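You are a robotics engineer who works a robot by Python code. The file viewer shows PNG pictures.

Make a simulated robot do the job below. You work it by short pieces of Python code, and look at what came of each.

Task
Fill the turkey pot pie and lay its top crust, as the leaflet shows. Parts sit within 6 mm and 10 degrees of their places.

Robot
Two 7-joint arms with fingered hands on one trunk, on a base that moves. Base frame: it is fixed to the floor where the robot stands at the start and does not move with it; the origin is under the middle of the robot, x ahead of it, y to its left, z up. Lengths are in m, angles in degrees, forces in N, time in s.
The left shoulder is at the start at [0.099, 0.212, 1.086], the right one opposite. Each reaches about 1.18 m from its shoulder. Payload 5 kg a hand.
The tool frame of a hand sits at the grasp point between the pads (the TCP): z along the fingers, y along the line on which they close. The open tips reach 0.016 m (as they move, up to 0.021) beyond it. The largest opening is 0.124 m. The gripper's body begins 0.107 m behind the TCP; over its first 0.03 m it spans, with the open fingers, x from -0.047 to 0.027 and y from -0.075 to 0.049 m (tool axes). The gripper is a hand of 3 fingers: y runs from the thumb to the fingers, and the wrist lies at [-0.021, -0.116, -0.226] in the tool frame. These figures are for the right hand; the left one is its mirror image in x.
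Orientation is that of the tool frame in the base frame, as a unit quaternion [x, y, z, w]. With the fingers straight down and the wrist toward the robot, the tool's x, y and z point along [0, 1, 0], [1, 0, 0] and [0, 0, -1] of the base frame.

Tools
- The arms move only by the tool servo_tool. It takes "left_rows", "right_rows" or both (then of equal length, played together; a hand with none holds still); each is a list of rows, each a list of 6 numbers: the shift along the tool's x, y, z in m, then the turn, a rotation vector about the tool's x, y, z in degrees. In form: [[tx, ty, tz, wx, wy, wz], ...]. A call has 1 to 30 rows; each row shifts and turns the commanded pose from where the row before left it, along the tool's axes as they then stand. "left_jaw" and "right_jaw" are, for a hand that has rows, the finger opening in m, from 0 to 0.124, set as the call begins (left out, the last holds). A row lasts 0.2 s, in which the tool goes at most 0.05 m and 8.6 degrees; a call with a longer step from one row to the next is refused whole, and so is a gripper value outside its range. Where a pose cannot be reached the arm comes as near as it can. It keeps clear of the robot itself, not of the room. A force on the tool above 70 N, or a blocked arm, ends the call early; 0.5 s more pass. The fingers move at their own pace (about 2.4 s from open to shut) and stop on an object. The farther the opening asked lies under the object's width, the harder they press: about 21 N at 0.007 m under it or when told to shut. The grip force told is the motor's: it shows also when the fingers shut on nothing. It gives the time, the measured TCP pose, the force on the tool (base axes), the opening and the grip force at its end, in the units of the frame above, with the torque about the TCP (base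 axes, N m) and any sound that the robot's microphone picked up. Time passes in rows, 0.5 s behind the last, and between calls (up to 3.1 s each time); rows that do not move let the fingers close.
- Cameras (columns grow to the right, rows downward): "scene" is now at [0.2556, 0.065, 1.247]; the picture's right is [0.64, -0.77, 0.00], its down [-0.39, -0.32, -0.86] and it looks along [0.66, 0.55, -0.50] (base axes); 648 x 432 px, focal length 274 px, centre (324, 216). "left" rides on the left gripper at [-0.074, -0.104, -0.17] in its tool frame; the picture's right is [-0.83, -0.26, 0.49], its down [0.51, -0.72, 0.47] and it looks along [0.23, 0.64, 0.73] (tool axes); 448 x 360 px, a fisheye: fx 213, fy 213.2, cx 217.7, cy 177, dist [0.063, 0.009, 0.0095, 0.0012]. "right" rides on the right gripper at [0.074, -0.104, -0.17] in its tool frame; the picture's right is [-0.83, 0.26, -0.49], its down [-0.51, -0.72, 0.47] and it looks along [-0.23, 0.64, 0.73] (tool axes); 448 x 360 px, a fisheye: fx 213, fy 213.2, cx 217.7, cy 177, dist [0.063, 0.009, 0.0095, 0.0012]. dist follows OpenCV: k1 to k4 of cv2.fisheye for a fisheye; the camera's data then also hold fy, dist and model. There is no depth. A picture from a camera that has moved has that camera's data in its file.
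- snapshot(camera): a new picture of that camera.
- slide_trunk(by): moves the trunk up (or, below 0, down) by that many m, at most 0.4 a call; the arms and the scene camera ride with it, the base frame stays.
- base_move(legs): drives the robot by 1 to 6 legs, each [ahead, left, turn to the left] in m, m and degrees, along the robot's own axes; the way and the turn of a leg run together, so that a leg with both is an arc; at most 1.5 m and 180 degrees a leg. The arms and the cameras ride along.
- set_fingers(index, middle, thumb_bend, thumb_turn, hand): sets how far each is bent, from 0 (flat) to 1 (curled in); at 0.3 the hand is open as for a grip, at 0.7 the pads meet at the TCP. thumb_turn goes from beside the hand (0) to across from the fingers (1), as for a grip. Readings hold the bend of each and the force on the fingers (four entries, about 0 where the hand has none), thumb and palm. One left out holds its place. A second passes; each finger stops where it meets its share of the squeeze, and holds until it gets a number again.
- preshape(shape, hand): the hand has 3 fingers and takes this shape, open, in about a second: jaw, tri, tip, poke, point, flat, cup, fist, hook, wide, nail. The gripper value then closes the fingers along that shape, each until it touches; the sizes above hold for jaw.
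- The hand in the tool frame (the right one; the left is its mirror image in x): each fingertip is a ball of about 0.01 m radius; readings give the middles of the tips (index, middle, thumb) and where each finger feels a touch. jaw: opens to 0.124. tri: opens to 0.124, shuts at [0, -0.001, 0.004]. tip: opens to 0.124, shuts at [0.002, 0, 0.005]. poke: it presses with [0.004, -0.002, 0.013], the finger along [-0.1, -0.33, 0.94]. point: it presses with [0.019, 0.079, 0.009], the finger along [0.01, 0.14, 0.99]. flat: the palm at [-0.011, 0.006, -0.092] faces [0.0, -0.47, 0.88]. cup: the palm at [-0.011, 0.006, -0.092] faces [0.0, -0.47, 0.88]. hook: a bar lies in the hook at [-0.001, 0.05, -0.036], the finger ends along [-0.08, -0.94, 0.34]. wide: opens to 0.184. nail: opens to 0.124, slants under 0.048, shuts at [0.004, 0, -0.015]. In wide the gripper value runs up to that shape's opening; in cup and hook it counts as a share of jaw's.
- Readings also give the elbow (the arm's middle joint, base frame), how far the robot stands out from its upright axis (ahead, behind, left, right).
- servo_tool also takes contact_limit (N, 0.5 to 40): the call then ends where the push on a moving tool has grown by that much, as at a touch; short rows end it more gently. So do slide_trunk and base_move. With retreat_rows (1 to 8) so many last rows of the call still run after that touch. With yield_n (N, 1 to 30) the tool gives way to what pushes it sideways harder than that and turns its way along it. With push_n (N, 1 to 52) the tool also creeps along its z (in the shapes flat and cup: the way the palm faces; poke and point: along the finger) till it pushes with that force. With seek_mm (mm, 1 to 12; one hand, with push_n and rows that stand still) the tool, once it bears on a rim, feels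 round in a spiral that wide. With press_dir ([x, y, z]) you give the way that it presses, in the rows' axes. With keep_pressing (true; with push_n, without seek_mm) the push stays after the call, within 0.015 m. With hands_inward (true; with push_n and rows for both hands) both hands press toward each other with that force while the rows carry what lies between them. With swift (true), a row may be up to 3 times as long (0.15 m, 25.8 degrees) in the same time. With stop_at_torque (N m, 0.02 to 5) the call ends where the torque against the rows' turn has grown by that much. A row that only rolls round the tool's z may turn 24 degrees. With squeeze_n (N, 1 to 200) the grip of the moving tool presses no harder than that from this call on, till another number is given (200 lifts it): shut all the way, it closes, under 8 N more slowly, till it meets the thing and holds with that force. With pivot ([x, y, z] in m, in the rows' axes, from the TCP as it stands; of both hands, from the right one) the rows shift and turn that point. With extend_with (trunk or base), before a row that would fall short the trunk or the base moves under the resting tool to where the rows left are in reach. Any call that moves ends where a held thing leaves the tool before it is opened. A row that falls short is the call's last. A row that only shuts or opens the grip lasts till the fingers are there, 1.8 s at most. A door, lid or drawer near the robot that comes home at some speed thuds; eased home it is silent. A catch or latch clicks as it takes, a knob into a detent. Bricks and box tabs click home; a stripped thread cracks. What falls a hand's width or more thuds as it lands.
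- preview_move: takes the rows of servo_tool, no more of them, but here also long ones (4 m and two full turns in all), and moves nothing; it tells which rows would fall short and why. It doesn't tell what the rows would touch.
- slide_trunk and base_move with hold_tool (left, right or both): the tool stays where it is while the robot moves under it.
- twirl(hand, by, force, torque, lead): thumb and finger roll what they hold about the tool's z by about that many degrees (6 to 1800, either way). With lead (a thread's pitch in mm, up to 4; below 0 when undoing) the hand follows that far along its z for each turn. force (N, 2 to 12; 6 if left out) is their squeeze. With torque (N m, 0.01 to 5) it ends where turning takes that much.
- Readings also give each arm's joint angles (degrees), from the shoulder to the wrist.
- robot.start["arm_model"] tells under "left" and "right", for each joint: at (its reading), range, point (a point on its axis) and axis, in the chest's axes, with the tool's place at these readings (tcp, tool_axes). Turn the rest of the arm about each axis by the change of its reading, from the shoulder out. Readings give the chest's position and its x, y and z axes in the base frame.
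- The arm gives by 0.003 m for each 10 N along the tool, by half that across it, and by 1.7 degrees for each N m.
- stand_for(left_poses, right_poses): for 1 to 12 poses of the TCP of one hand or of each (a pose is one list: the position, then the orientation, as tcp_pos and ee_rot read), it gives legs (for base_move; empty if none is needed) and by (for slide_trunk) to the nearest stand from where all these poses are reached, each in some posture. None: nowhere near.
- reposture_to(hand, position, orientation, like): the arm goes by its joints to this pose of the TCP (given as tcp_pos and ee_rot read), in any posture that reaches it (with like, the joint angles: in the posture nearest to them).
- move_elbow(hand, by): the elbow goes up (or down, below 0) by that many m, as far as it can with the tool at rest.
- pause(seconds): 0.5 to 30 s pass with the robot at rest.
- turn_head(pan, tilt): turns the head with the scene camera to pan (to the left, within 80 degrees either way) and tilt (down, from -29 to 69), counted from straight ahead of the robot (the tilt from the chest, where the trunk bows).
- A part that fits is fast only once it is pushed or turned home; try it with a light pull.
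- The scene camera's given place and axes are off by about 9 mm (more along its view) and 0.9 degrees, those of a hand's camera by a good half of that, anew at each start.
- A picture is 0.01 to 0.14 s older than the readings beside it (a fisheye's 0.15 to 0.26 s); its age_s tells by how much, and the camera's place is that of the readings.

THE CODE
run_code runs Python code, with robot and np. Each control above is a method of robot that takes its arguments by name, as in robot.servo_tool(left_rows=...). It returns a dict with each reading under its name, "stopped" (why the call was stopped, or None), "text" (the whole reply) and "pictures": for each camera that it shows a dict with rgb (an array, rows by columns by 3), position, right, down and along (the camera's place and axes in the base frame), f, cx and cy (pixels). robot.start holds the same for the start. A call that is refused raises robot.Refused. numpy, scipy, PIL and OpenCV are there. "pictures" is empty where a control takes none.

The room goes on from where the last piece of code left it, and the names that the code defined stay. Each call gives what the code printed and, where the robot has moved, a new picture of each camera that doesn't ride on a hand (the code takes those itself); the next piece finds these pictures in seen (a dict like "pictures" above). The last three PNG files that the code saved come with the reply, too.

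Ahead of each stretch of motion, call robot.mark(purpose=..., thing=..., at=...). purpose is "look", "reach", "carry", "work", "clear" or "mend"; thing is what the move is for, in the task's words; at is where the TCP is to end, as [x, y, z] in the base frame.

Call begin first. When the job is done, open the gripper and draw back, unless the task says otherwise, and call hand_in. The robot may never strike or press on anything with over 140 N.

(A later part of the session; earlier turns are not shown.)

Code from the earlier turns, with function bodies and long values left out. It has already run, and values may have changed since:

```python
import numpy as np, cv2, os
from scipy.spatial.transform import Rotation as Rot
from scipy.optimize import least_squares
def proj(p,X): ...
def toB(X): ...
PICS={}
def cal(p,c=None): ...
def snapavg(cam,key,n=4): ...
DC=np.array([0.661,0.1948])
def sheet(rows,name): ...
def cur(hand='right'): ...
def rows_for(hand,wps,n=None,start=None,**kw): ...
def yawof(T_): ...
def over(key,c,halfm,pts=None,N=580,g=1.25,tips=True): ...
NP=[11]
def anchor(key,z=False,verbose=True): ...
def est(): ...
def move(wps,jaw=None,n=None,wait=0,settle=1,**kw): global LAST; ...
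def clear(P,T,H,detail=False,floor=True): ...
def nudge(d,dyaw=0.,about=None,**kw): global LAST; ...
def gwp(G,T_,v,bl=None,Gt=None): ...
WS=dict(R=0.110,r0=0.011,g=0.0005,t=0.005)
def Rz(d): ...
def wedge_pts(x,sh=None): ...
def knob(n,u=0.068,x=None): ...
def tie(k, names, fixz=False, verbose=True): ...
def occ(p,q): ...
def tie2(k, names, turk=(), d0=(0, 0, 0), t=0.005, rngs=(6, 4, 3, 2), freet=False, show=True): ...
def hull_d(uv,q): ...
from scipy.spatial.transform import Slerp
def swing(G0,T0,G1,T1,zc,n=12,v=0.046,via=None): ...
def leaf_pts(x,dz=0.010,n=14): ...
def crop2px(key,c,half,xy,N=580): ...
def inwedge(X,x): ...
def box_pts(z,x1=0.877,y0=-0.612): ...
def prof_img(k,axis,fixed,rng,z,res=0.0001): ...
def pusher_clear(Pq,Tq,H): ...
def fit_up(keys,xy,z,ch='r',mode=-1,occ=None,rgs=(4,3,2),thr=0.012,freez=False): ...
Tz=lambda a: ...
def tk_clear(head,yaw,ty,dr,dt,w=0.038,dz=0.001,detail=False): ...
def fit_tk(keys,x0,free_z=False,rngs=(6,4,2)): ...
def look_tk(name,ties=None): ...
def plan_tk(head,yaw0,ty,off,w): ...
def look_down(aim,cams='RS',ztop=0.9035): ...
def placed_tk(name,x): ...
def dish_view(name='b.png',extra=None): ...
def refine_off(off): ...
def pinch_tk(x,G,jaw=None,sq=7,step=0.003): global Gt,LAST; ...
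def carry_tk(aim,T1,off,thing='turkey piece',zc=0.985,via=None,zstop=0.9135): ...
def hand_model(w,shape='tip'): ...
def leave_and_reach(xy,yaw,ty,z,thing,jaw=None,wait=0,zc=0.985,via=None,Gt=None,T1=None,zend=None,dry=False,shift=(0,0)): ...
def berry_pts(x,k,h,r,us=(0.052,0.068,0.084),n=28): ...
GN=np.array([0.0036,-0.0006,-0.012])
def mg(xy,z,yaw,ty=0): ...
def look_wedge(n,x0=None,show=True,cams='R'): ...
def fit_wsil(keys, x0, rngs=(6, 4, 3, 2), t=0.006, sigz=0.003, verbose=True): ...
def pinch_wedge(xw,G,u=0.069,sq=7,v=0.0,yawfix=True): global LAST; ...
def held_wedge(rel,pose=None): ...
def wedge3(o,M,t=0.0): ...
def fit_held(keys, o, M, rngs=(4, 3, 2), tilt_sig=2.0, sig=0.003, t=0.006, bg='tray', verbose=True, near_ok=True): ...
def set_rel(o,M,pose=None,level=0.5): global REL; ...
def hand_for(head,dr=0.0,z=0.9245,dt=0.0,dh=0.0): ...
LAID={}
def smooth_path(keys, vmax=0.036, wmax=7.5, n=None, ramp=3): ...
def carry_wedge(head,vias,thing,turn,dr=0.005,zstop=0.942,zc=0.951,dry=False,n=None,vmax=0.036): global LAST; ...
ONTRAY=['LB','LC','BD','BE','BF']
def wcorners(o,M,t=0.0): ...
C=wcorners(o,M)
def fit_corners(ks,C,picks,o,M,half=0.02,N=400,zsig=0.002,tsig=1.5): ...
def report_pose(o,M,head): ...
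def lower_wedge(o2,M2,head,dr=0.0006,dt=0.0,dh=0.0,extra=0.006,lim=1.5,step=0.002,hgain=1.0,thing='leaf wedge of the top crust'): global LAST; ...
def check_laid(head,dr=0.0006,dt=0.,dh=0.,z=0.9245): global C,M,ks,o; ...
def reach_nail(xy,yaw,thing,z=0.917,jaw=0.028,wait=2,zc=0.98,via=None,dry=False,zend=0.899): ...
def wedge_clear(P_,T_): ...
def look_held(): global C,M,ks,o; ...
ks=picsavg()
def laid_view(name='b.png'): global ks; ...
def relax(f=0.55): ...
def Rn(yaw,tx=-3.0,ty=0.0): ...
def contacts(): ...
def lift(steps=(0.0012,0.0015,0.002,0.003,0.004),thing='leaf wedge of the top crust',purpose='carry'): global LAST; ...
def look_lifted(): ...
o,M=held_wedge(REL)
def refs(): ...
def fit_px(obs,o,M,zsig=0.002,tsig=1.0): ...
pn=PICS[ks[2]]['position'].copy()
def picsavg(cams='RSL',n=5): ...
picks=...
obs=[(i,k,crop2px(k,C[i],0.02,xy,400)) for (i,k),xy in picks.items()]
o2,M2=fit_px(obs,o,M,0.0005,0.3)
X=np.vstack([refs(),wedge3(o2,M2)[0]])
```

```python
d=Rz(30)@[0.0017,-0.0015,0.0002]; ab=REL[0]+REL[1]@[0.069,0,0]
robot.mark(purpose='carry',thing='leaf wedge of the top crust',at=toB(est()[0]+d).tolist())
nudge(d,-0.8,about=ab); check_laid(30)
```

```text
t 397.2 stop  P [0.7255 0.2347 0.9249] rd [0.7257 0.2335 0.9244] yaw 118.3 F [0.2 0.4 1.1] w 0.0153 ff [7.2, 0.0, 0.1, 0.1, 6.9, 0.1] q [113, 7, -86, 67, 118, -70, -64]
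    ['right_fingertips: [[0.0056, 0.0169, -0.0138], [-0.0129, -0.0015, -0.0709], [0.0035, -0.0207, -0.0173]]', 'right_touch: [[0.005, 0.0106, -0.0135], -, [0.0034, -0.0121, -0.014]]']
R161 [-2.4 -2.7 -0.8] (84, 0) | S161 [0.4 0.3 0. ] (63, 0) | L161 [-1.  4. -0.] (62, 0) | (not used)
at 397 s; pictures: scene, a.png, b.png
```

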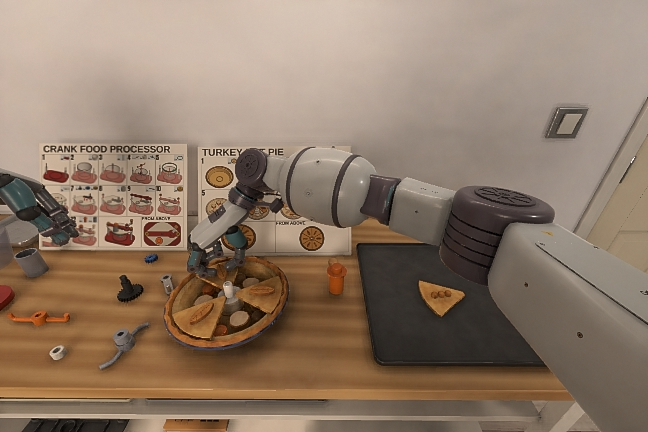

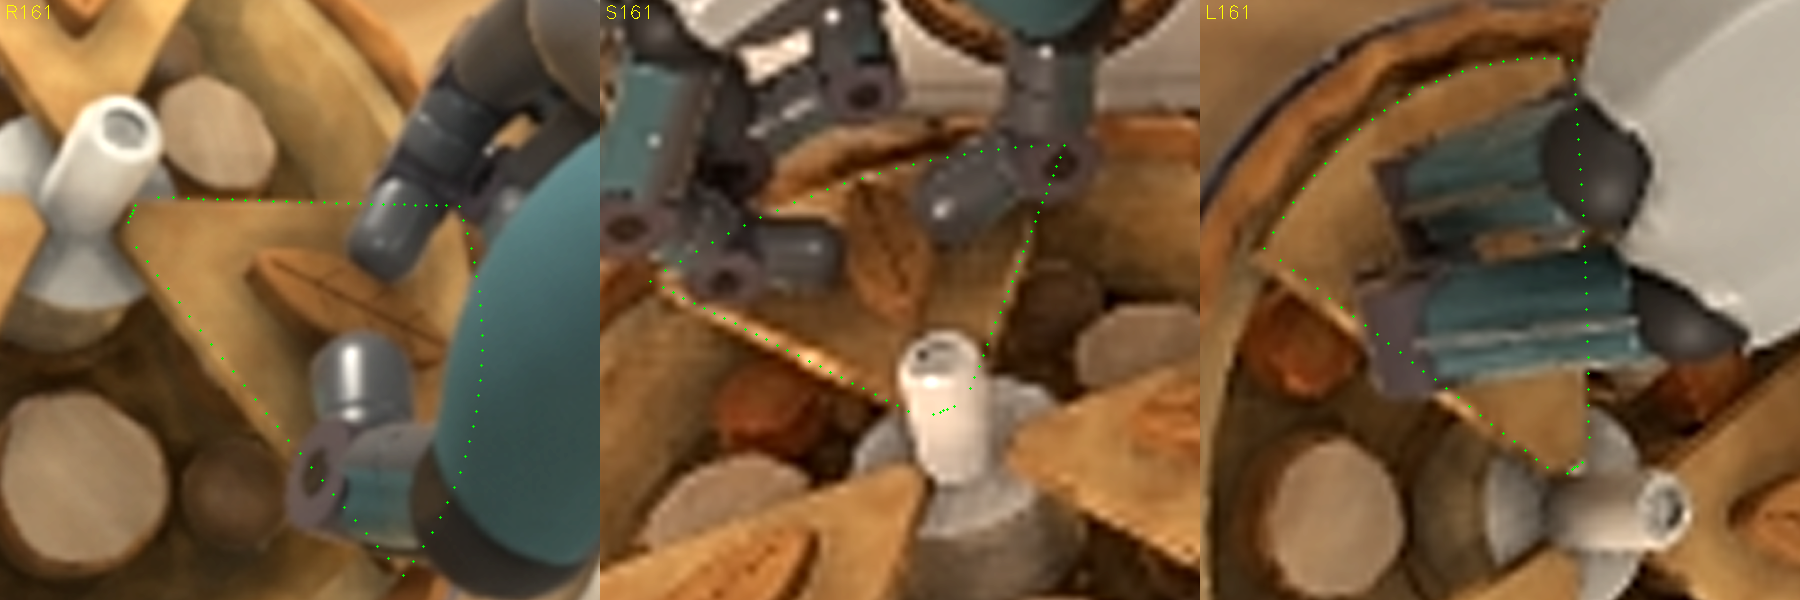

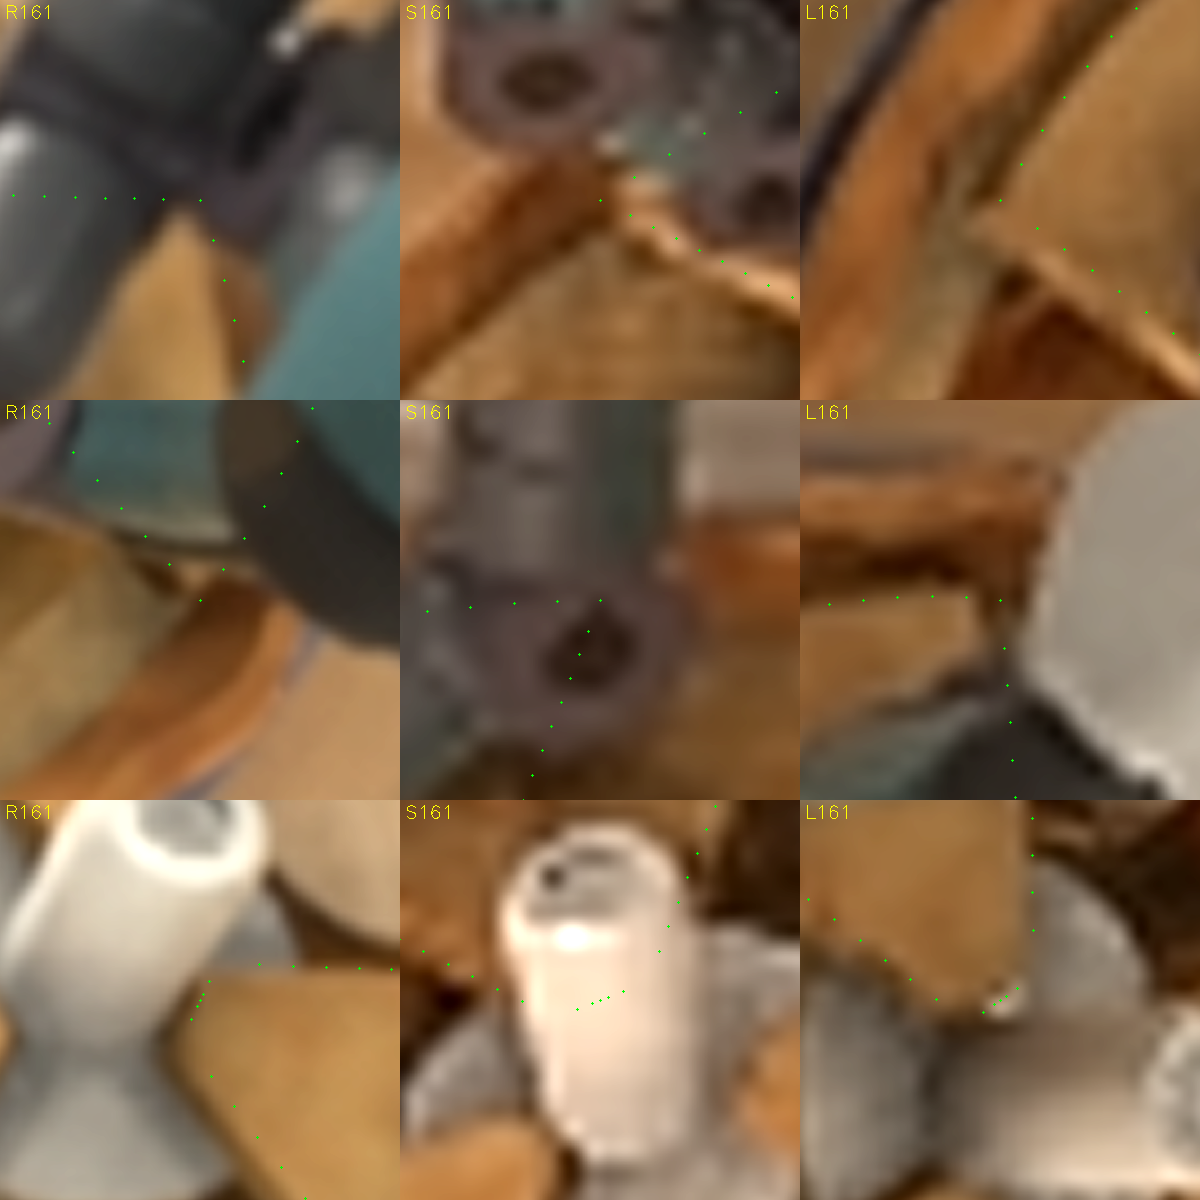

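```python
def reach_nail(xy,yaw,thing,z=0.917,jaw=0.028,wait=2,zc=0.98,via=None,dry=False,zend=0.899,tx=-3.0):
    P0,T0=est(); G0=P0+T0@GN; T1=Rn(yaw,tx); G1=np.r_[xy,z]; sl=Slerp([0,1],Rot.from_matrix([T0,T1]))
    g=lambda *a:gwp(*a,Gt=GN); wps=[g(G0+[0,0,0.014],T0,0.007,0.0001),g(np.r_[G0[:2],zc-0.003],T0,0.035,0.018)]
    if via is not None:
        via=np.array(via); fr=np.linalg.norm(via-G0[:2]); fr/=fr+np.linalg.norm(via-G1[:2]); wps+=[g(np.r_[via,zc],sl(fr).as_matrix(),0.046,0.08)]
    wps+=[g(np.r_[G1[:2],0.955],T1,0.046,0.025),g(G1+[0,0,0.008],T1,0.028,0.0001),g(G1,T1,0.010)]
    rows,Pq,Tq=rows_for('right',wps,start=est()); H=hand_model(jaw,'nail'); pc=pusher_clear(Pq,Tq,H); fc=min(clear(P_,T_,H,True,False)['funnel'] for P_,T_ in zip(Pq,Tq)); print('rows',len(rows),'pusher',pc,'funnel',fc)
    if dry:
        print(np.array([np.r_[P_+T_@GN,yawof(T_)] for P_,T_ in zip(Pq,Tq)]).round(3)); print(robot.preview_move(right_rows=rows)['text'][:150]); return
    assert pc>8 and fc>8
    robot.mark(purpose='reach',thing=thing,at=toB(np.r_[xy,zend]-T1@GN).tolist())
    move(wps,jaw=jaw,wait=wait)
LAID['LB']=np.r_[DC,0.9245,30.]
reach_nail(knob('BD',0.076)[:2],7,'berry wedge of the top crust',via=(0.685,-0.03),zc=0.99,z=0.918)
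laid_view()
xw,G,k=look_wedge('BD'); relax()
```

```text
rows 21 pusher 21.7 funnel 44.2
rows 24 t 403.1 stop  P [ 0.6868 -0.2632  0.9069] rd [ 0.6852 -0.265   0.907 ] yaw 7.1 F [0.4 0.  0. ] w 0.0286 ff [0.1, 0.0, 0.1, 0.0, 0.0, 0.0] q [120, 68, -101, 124, 49, -58, 62]
    ['right_fingertips: [[0.0036, 0.0249, -0.0146], [-0.0124, -0.0053, -0.0572], [0.0026, -0.0254, -0.0164]]']
    err mm [1.8 2.1 0.9] deg [-0.12 -0.07  0.1 ]
S162 [-1.2 -0.2  0. ] (82, 0) | L162 [ 0.3  0.6 -0. ] (89, 0) | 
wedge [ 0.6903 -0.3364  0.8879 96.2457] [(49, 0.2)]
G [ 0.6854 -0.2602  0.9224] yaw 7.1 G in wedge (u,v,h) mm [76.2 -3.4 34.5] yaw - across 0.9
relax mm [0.5 0.7 0. ]
at 403 s; pictures: scene, b.png, a.png
```

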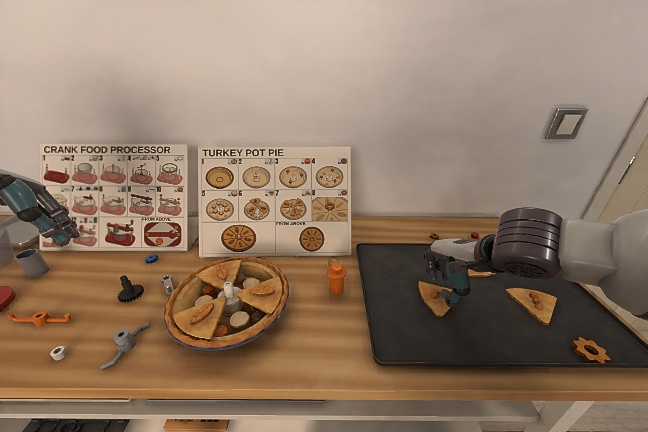

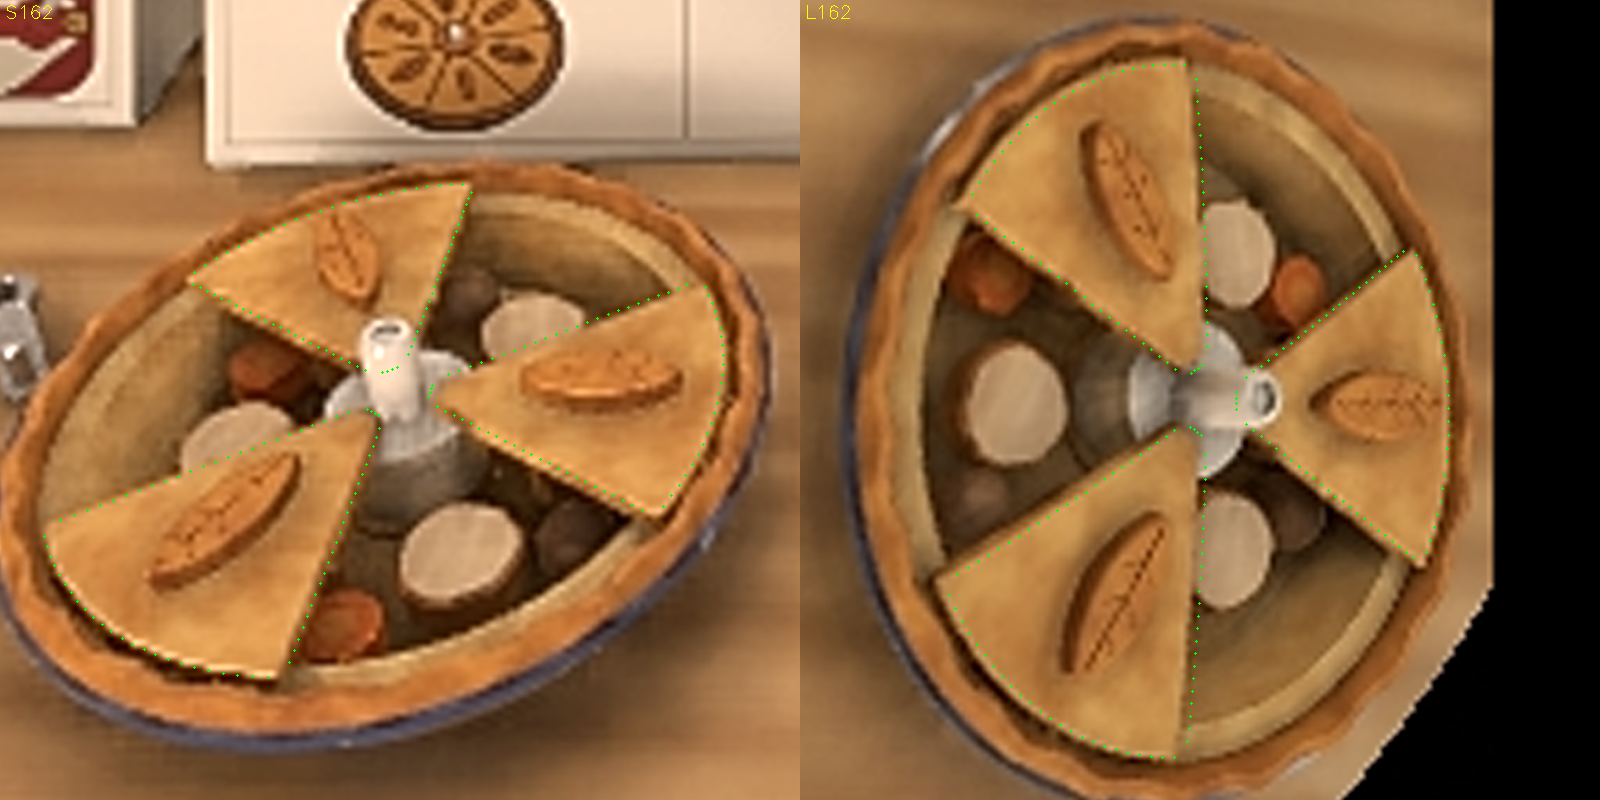

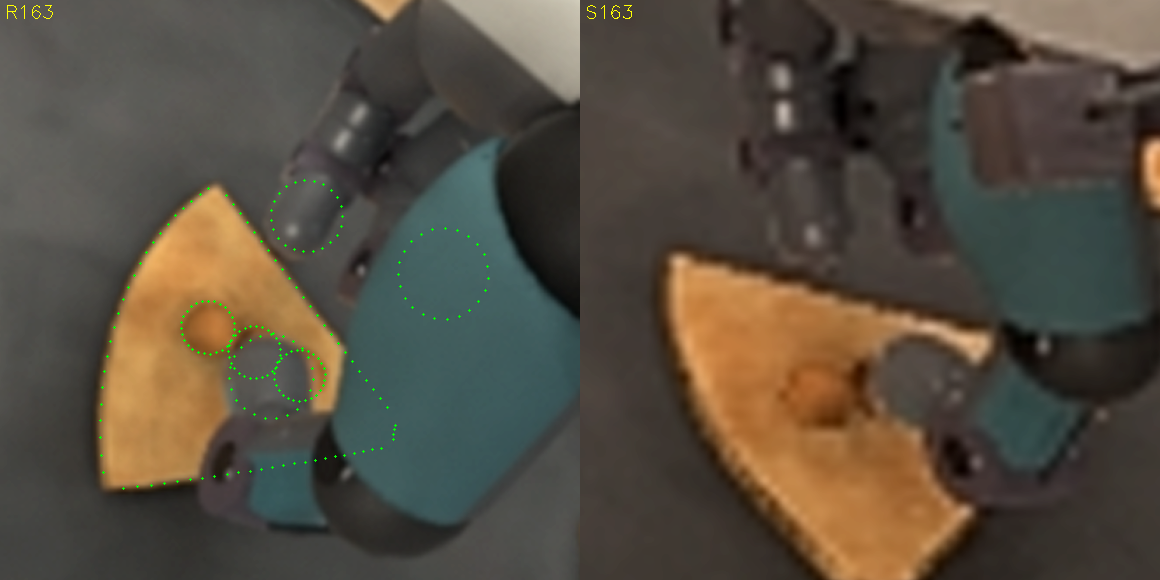

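```python
pinch_wedge(xw,G-relax(0.3),u=0.0755,v=-0.001); contacts()
xw,G,k=look_wedge('BD',xw)
Pc,Tc=cur(); print(Pc.round(4)); set_rel(xw[:3],Rz(xw[3])); print(REL[0].round(4))
```

```text
relax mm [0.3 0.4 0. ]
t 405.2 stop stopped in row 8 (right hand): the force on the tool changed P [ 0.6847 -0.2656  0.8854] rd [ 0.6838 -0.2661  0.8865] yaw 6.3 F [ 0.1 -0.2  0.3] w 0.0286 ff [0.1, 0.0, 0.0, 0.1, 0.5, 0.0] q [120, 68, -104, 124, 46, -57, 65]
    ['right_fingertips: [[0.0036, 0.0249, -0.0146], [-0.0124, -0.0053, -0.0572], [0.0026, -0.0254, -0.0164]]', 'right_touch: [-, -, [0.0035, -0.0253, -0.0065]]']
t 407.1 stop  P [ 0.6841 -0.2642  0.8844] rd [ 0.6839 -0.2657  0.8853] yaw 6.2 F [0.4 0.1 2.7] w 0.0073 ff [6.3, 0.1, 0.0, 0.0, 6.1, 0.1] q [120, 68, -104, 124, 46, -57, 65]
    ['right_fingertips: [[0.0061, 0.0104, -0.0147], [-0.0114, -0.0054, -0.0642], [0.0036, -0.0163, -0.0168]]', 'right_touch: [[0.0071, 0.0045, -0.0105], -, [0.0006, -0.0094, -0.0075]]']
dist 0.0269 centre z [np.float64(0.8996), np.float64(0.9004)] contact - centre (x,y tool; down) mm [[1.0, -5.9, 4.5], [-3.0, 6.9, 8.9]]
wedge [ 0.6899 -0.3358  0.8879 97.9806] [(35, 0.17)]
G [ 0.6798 -0.2598  0.9   ] yaw 6.2 G in wedge (u,v,h) mm [76.7 -0.6 12.1] yaw - across -1.7
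[ 0.6841 -0.2642  0.8844]
[-0.0718 -0.0018 -0.0035]
at 407 s; pictures: scene, a.png
```

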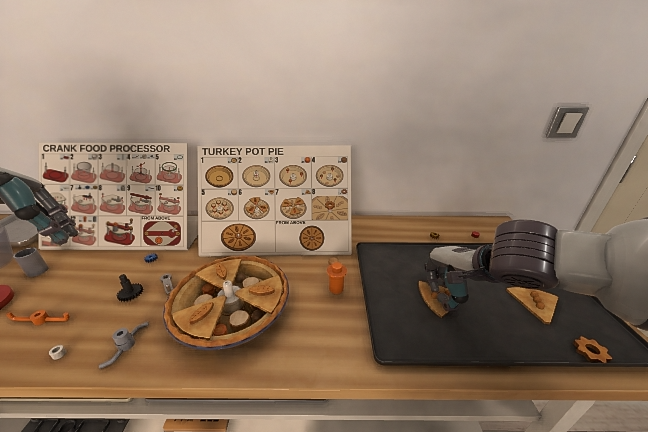

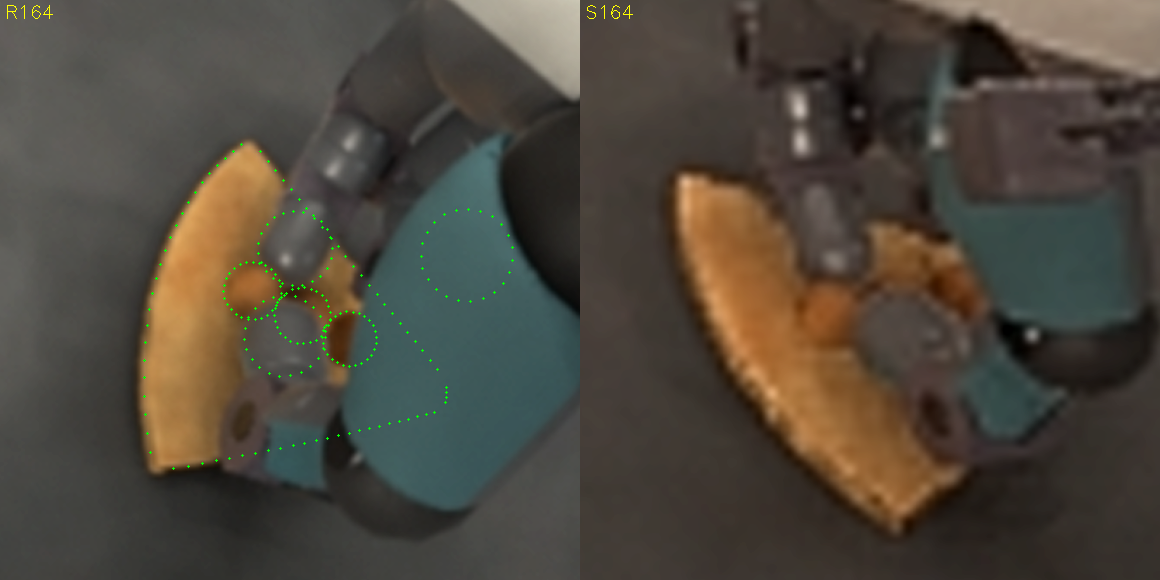

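```python
lift(thing='berry wedge of the top crust'); o2,M2=look_lifted()
```

```text
t 408.6 stop  P [ 0.6835 -0.2647  0.8966] rd [ 0.6828 -0.2656  0.8967] yaw 6.2 F [-0.2 -0.7 -1.9] w 0.0058 ff [6.2, 0.0, 0.0, 0.1, 6.0, 0.0] q [121, 68, -103, 124, 48, -57, 64]
    ['right_fingertips: [[0.0061, 0.0104, -0.0147], [-0.012, -0.0025, -0.0711], [0.0034, -0.0167, -0.0161]]', 'right_touch: [[0.0065, 0.0034, -0.0094], -, [0.0062, -0.0105, -0.0073]]']
dist 0.0273 centre z [np.float64(0.9118), np.float64(0.9118)] contact - centre (x,y tool; down) mm [[0.4, -7.0, 5.7], [2.8, 6.2, 8.5]]
shift mm [-1.1  0.4  0.4] rot deg [-0.8 -0.4  1. ] [(36, 0.17)]
at 409 s; pictures: scene, a.png
```

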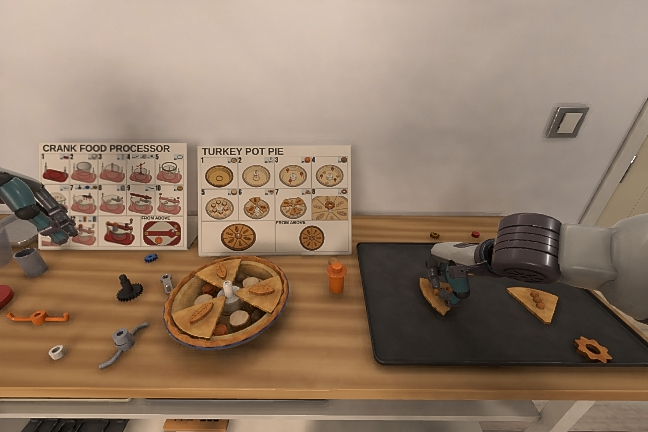

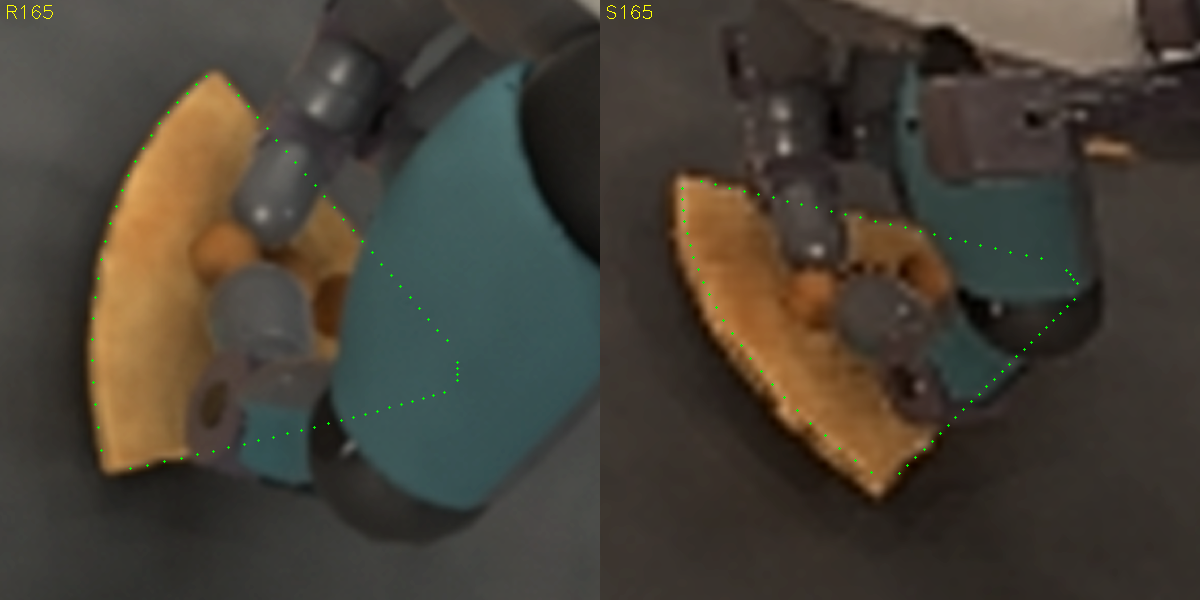

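```python
ONTRAY.remove('BD'); set_rel(o2,M2)
o,M=held_wedge(REL); c0=o+M@[0.069,0,0]; print(c0)
viasD=[(c0[0]-0.002,c0[1]+0.012,0.919,0.03),(0.669,-0.19,0.948,0.15),(0.655,-0.05,0.967,0.4),(0.656,0.12,0.971,0.75),(0.660,0.235,0.971,0.97),(0.661,0.2665,0.962,1.0)]
carry_wedge(90,viasD,'berry wedge of the top crust',-9,dr=0.004,zstop=0.946,n=26,dry=True)
```

```text
[ 0.6787 -0.2676  0.9005]
rows 26 max acc 0.59 {'wall': np.float64(8.0), 'stem': np.float64(5.2), 'pusher': np.float64(15.2), 'tray': np.float64(14.6), 'LA': np.float64(15.1), 'LC': np.float64(28.1), 'LB': np.float64(15.1), 'BE': np.float64(97.2), 'BF': np.float64(139.5), 'leaflet': np.float64(123.3), 'trayrim': np.float64(55.9)} hand/pusher 21.9 hand/funnel 18.2
max step 0.028 turn 0.5
every row is in reach
right fingertips at the last pose, as now bent (base frame): [[0.48, 1.013, 0.957], [0.473, 0.991, 1.012], [0.456, 1.0, 0.957]]
at 409 s; pictures: scene
```

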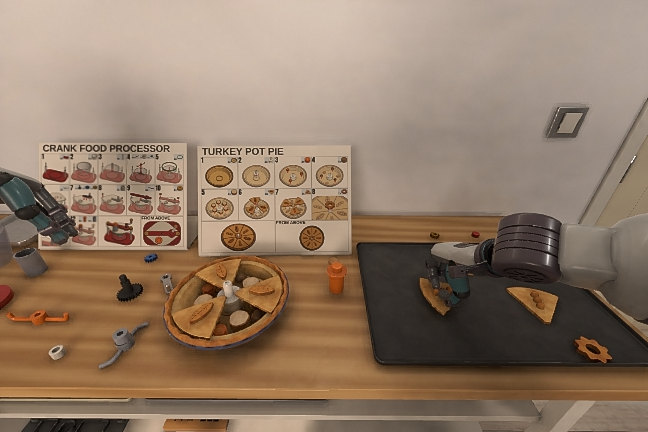

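```python
viasD=[(c0[0]-0.002,c0[1]+0.012,0.919,0.03),(0.669,-0.19,0.948,0.15),(0.655,-0.05,0.967,0.4),(0.656,0.12,0.971,0.75),(0.660,0.228,0.973,0.95),(0.661,0.259,0.971,0.99),(0.661,0.2683,0.961,1.0)]
def look_held():
    global ks,C,o,M
    ks=picsavg(); o,M=held_wedge(REL); o=o-[0,0,0.002]; C=wcorners(o,M); X=np.vstack([wedge3(o,M)[0],C,refs()]); c=o+M@[0.055,0,0]
    sheet([[over(k,c,0.085,X,N=660,tips=False) for k in ks]],'a.png')
    X=np.vstack([wedge3(o,M)[0],C])
    sheet([[over(k,c,0.02,X,N=400,tips=False,g=1.3) for k in ks] for c in C],'b.png')
if carry_wedge(90,viasD,'berry wedge of the top crust',-9,dr=0.0045,zstop=0.945,n=29):
    look_held(); report_pose(o,M,90); relax()
```

```text
rows 29 max acc 0.35 {'wall': np.float64(7.0), 'stem': np.float64(6.5), 'pusher': np.float64(15.5), 'tray': np.float64(14.4), 'LA': np.float64(15.2), 'LC': np.float64(27.8), 'LB': np.float64(15.2), 'BE': np.float64(97.1), 'BF': np.float64(139.4), 'leaflet': np.float64(123.3), 'trayrim': np.float64(56.9)} hand/pusher 21.8 hand/funnel 20.0
max step 0.026 turn 0.5
t 414.6 stop  P [0.6663 0.2715 0.9397] rd [0.6654 0.2708 0.9402] yaw -2.4 F [ 0.5 -0.3 -1.5] w 0.0044 ff [5.9, 0.0, 0.0, 0.0, 5.3, 0.0] q [121, 1, -97, 99, 51, -90, 102]
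    ['right_fingertips: [[0.0065, 0.011, -0.0143], [-0.012, -0.0025, -0.0711], [0.0029, -0.0167, -0.0173]]', 'right_touch: [[0.0058, 0.0035, -0.0081], -, [0.0058, -0.0089, -0.0075]]']
dist 0.0281 centre z [np.float64(0.9545), np.float64(0.9562)] contact - centre (x,y tool; down) mm [[-0.7, -7.5, 6.6], [2.9, 7.8, 9.4]]
R166 [ 0.6 -1.3 -3.4] (35, 27) | S166 [0.8 1.1 0. ] (24, 0) | (not used) L166 [ 0.4 -0.6 -0. ] (48, 0) | 
knob dr 5.6 dt -0.1 mm, z 0.9416, dh 0.36, normal (radial,tang) deg [-0.  -0.1]
relax mm [-0.2  0.4  0. ]
at 415 s; pictures: scene, a.png, b.png
```

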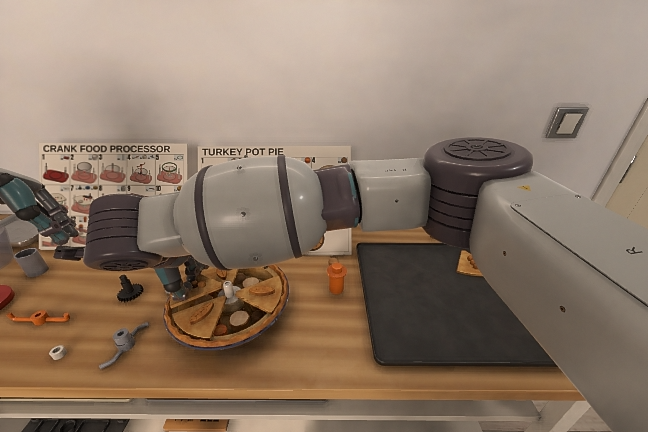

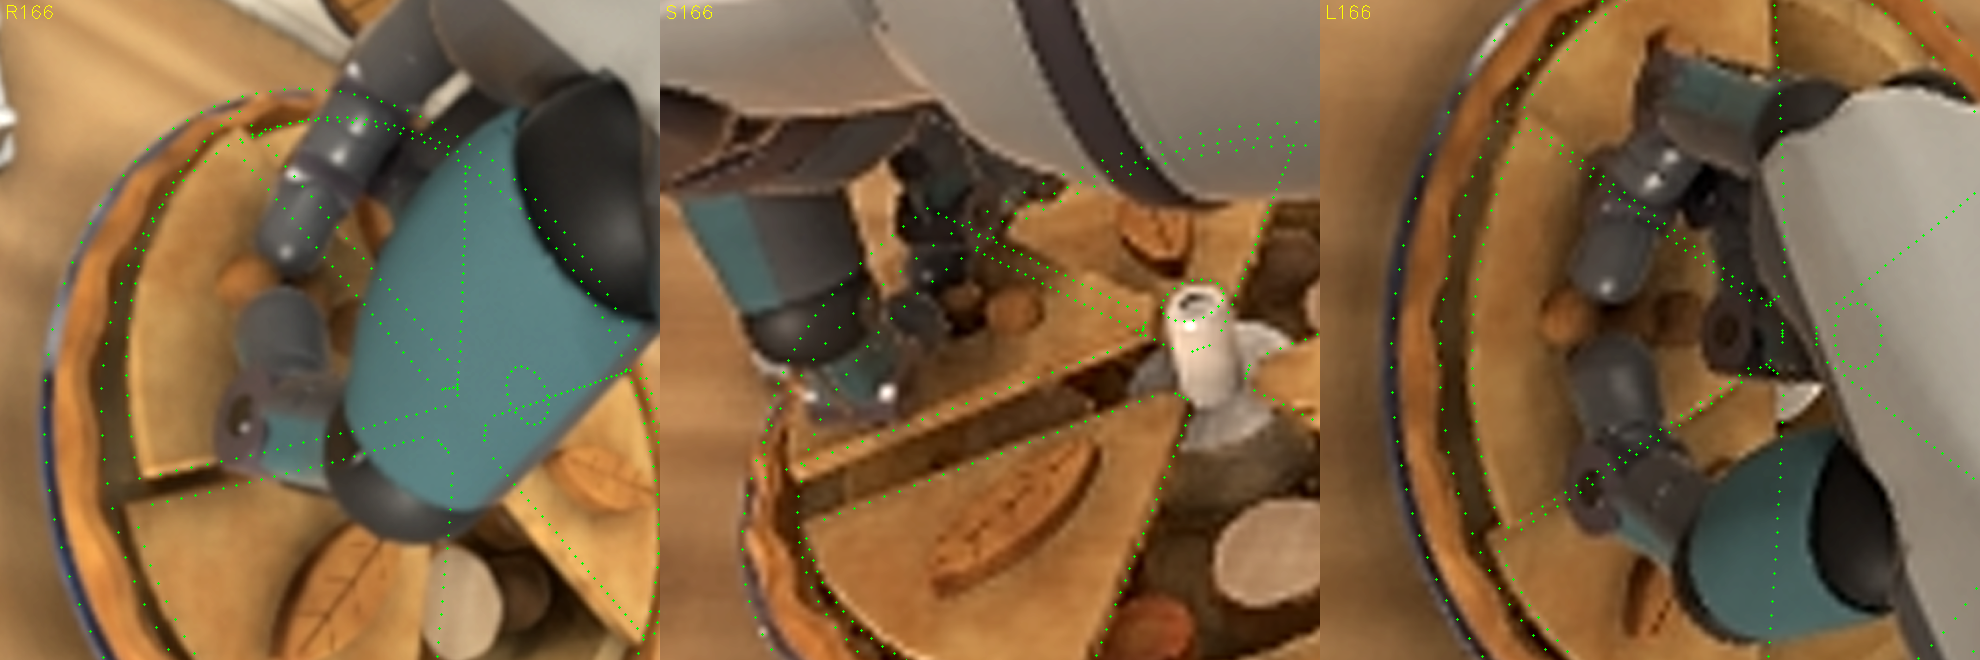

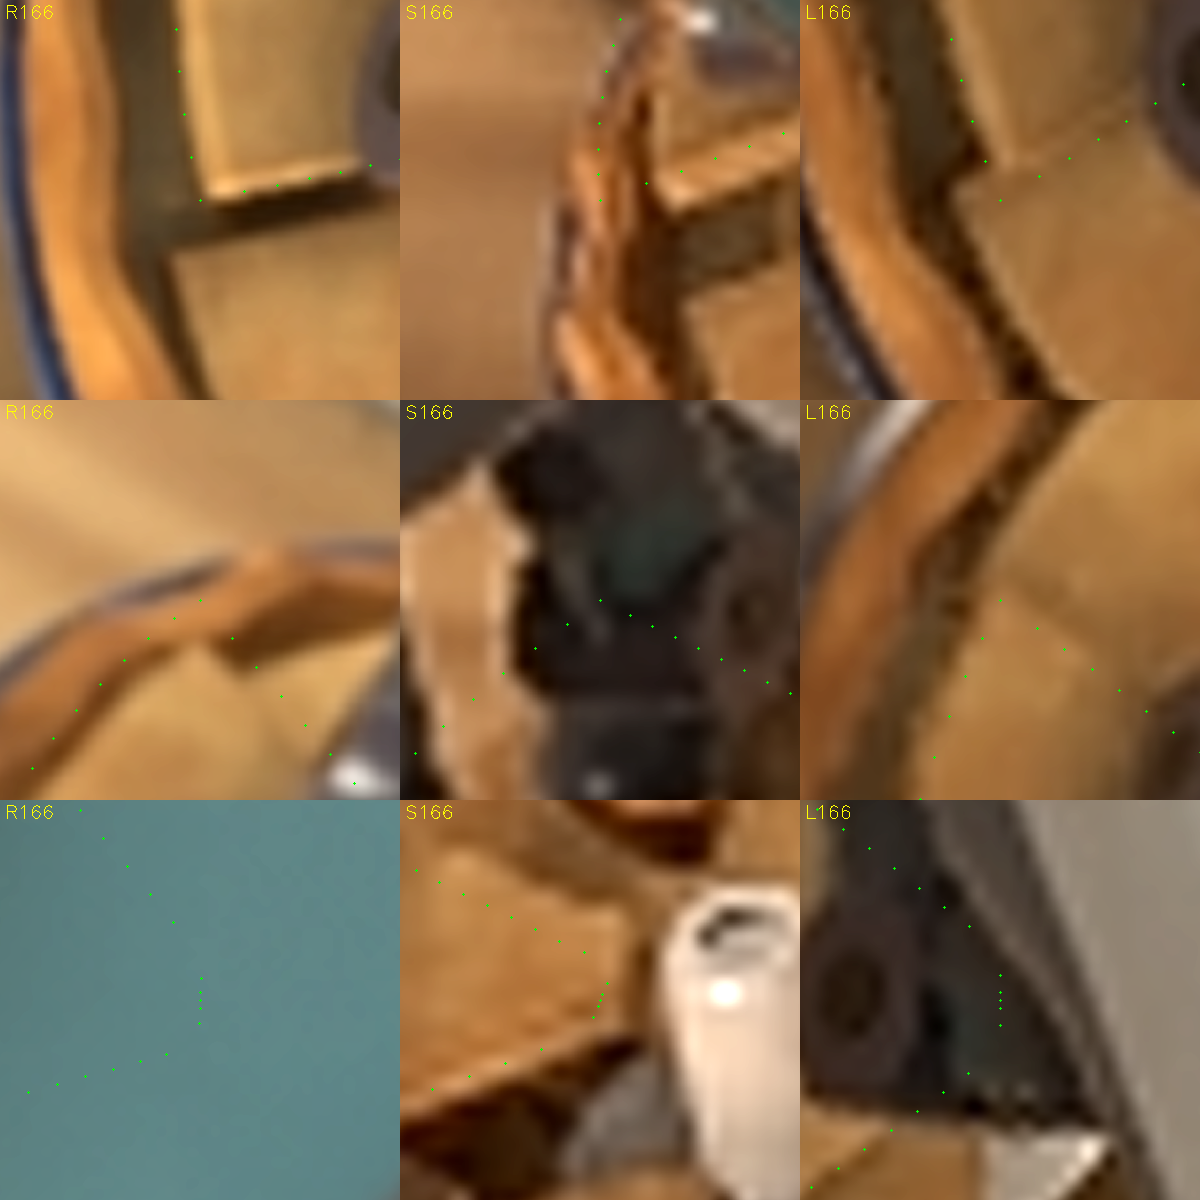

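```python
def tile(k,c,half=0.012,N=220,pts=None,g=1.35,lab=''):
    im=np.ascontiguousarray(over(k,c,half,pts,N=N,tips=False,g=g))
    cv2.drawMarker(im,(N//2,N//2),(0,255,0),cv2.MARKER_CROSS,7,1)
    for a in range(10,N,20):
        cv2.line(im,(a,N-1),(a,N-5 if (a-10)%100 else N-10),(255,255,255)); cv2.line(im,(0,a),(4 if (a-10)%100 else 9,a),(255,255,255))
    cv2.putText(im,lab,(N-45,14),0,0.45,(0,255,255)); im[:,-1]=0; im[-1]=0
    return im
PT={}
for n,xl in LAID.items():
    for i,c in enumerate(wcorners(xl[:3],Rz(xl[3]))): PT[(n,i)]=c
names=[('LA',0),('LA',1),('LB',0),('LB',1),('LC',0),('LC',1),('LA',2),('LB',2),('LC',2)]
sheet([[tile(k,PT[n],lab='%s%d'%n) for n in names] for k in ['S162','L162','R160','R159']],'a.png')
```

```text
at 415 s; pictures: a.png
```

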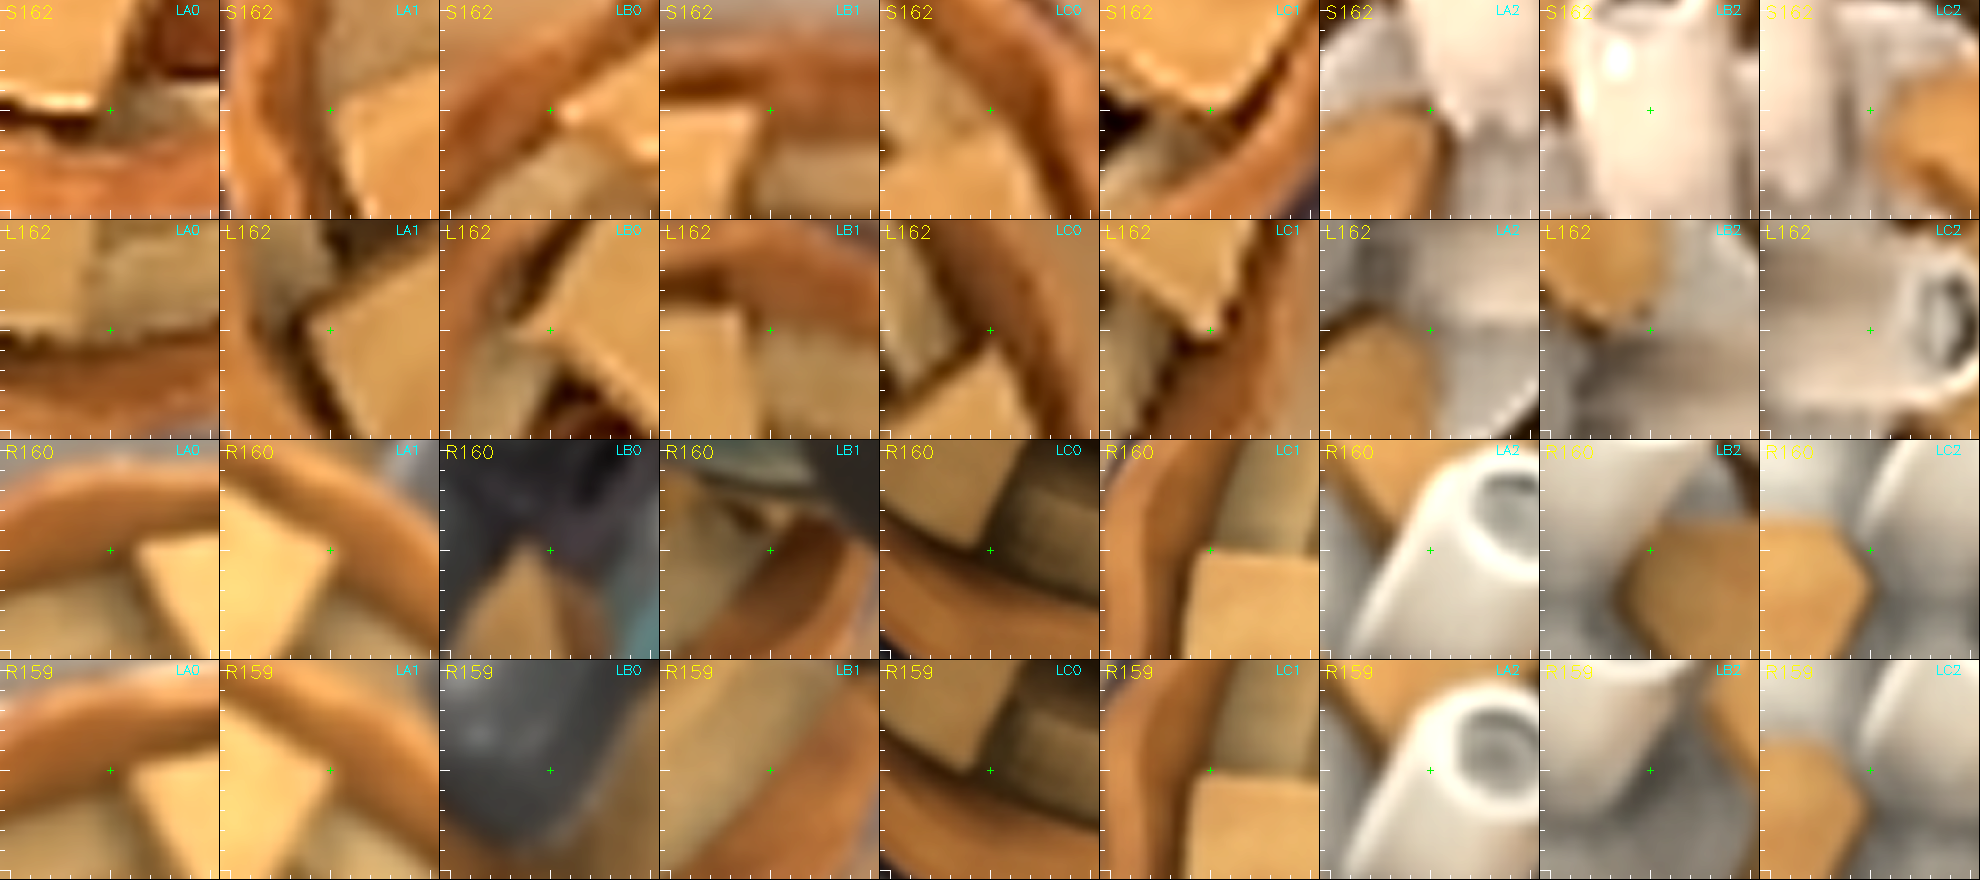

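```python
OB=[]
def addob(k,d,P=None,half=0.012,N=220):
    for n,xy in d.items(): OB.append((k,n,crop2px(k,(P or PT)[n],half,xy,N)))
addob('S162',{('LA',0):(95,100),('LA',1):(118,102),('LB',0):(122,108),('LB',1):(93,108),('LC',0):(125,127),('LC',1):(115,100),('LA',2):(100,117),('LC',2):(128,115)})
addob('L162',{('LA',0):(75,115),('LA',1):(95,108),('LB',0):(95,102),('LB',1):(82,90),('LC',0):(115,132),('LC',1):(113,110),('LA',2):(82,115),('LB',2):(92,85)})
addob('R160',{('LA',0):(133,103),('LA',1):(117,111),('LC',0):(92,108),('LC',1):(97,110),('LC',2):(93,115)})
addob('R159',{('LA',0):(128,110),('LA',1):(113,109),('LC',0):(88,112),('LC',1):(97,112),('LC',2):(90,115)})
HEAD={'LA':150,'LB':30,'LC':-90,'BD':90,'BE':210,'BF':-30}
def lpose(n,y): # y: dr,dt (mm), dh (deg)
    h=HEAD[n]; c=np.r_[DC,0.9245]+Rz(h)@[0.069+y[0]*1e-3,y[1]*1e-3,0]; M=Rz(h+y[2]); return c-M@[0.069,0,0],M
def bundle(OB,laid,held=None,csig={},shape=False):
    cams=sorted({k for k,_,_ in OB}); P={k:cal(PICS[k]) for k in cams}; nl=len(laid)
    def unpack(y):
        W={n:lpose(n,y[3*i:3*i+3]) for i,n in enumerate(laid)}; d={k:y[3*nl+3*j:3*nl+3*j+3]*1e-3 for j,k in enumerate(cams)}; r=y[3*nl+3*len(cams):]
        if held is not None:
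            M2=Rot.from_rotvec(np.radians(r[3:6])).as_matrix()@held[1]; W['H']=(held[0]+held[1]@[0.069,0,0]+r[:3]*1e-3-M2@[0.069,0,0],M2)
        return W,d,r
    WS0=dict(WS)
    def f(y,raw=False):
        W,d,r=unpack(y)
        if shape: WS['R'],WS['g'],WS['r0']=WS0['R']+r[-3]*1e-3,WS0['g']+r[-2]*1e-3,WS0['r0']+r[-1]*1e-3
        e=[proj(P[k],(np.r_[DC,STEMZ] if n=='stem' else wcorners(*W[n[0]])[n[1]])+d[k])[0]-q for k,n,q in OB]
        if raw: return e
        pr=[d[k]/csig.get(k,0.001) for k in cams]+[y[:3*nl]/4]
        if held is not None: pr+=[r[:3]/5,r[3:6]/3]
        if shape: pr+=[r[-3:]/1.0]
        return np.concatenate([np.concatenate(e)/0.4]+pr)
    s=least_squares(f,np.zeros(3*nl+3*len(cams)+(6 if held is not None else 0)+(3 if shape else 0)),loss='soft_l1',f_scale=1.5); W,d,r=unpack(s.x); e=f(s.x,True)
    sd=np.sqrt(np.diag(np.linalg.inv(s.jac.T@s.jac)))
    for i,n in enumerate(laid): print(n,'dr,dt,dh',s.x[3*i:3*i+3].round(1),end=' | ')
    print(); print({k:(v*1000).round(1).tolist() for k,v in d.items()}); print('rms px %.2f'%np.sqrt(np.mean(np.square(e))),'big',[(k,n,x.round(1).tolist()) for (k,n,q),x in zip(OB,e) if np.linalg.norm(x)>1.0])
    if shape: print(WS)
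    if held is not None: print('held sd',sd[3*nl+3*len(cams):][:6].round(1))
    return W,d
STEMZ=0.952
WSold=dict(WS)
W_,d_=bundle(OB,['LA','LB','LC'],shape=True)
for n in LAID: o_,M_=W_[n]; LAID[n]=np.r_[o_,np.degrees(np.arctan2(M_[1,0],M_[0,0]))]
PT={(n,i):c for n,xl in LAID.items() for i,c in enumerate(wcorners(xl[:3],Rz(xl[3])))}; PT['stem']=np.r_[DC,STEMZ]
for i,c in enumerate(wcorners(o+[0,-0.003,0.002],M)): PT[('H',i)]=c
names=[('H',0),('H',1),('H',2),('LA',1),('LB',0),('LA',0),('LC',1),('LA',2),'stem']
sheet([[tile(k,PT[n],lab=n if n=='stem' else '%s%d'%n) for n in names] for k in ks]+[[tile(k,PT['stem']) for k in ['S162','L162','R160','R159']]+[np.zeros((220,1100,3),np.uint8)]],'a.png')
```

```text
LA dr,dt,dh [ 0.6 -1.5 -0.5] | LB dr,dt,dh [2.4 0.1 0.9] | LC dr,dt,dh [ 1.4 -0.5 -0.2] | 
{'L162': [-0.4, 1.3, -0.1], 'R159': [-0.1, -0.6, 0.4], 'R160': [-0.1, -0.2, 0.7], 'S162': [0.7, -0.1, -0.8]}
rms px 0.24 big []
{'R': np.float64(0.10786932174410561), 'r0': np.float64(0.011574056171252314), 'g': np.float64(0.0016952604995827138), 't': 0.005}
at 415 s; pictures: a.png
```

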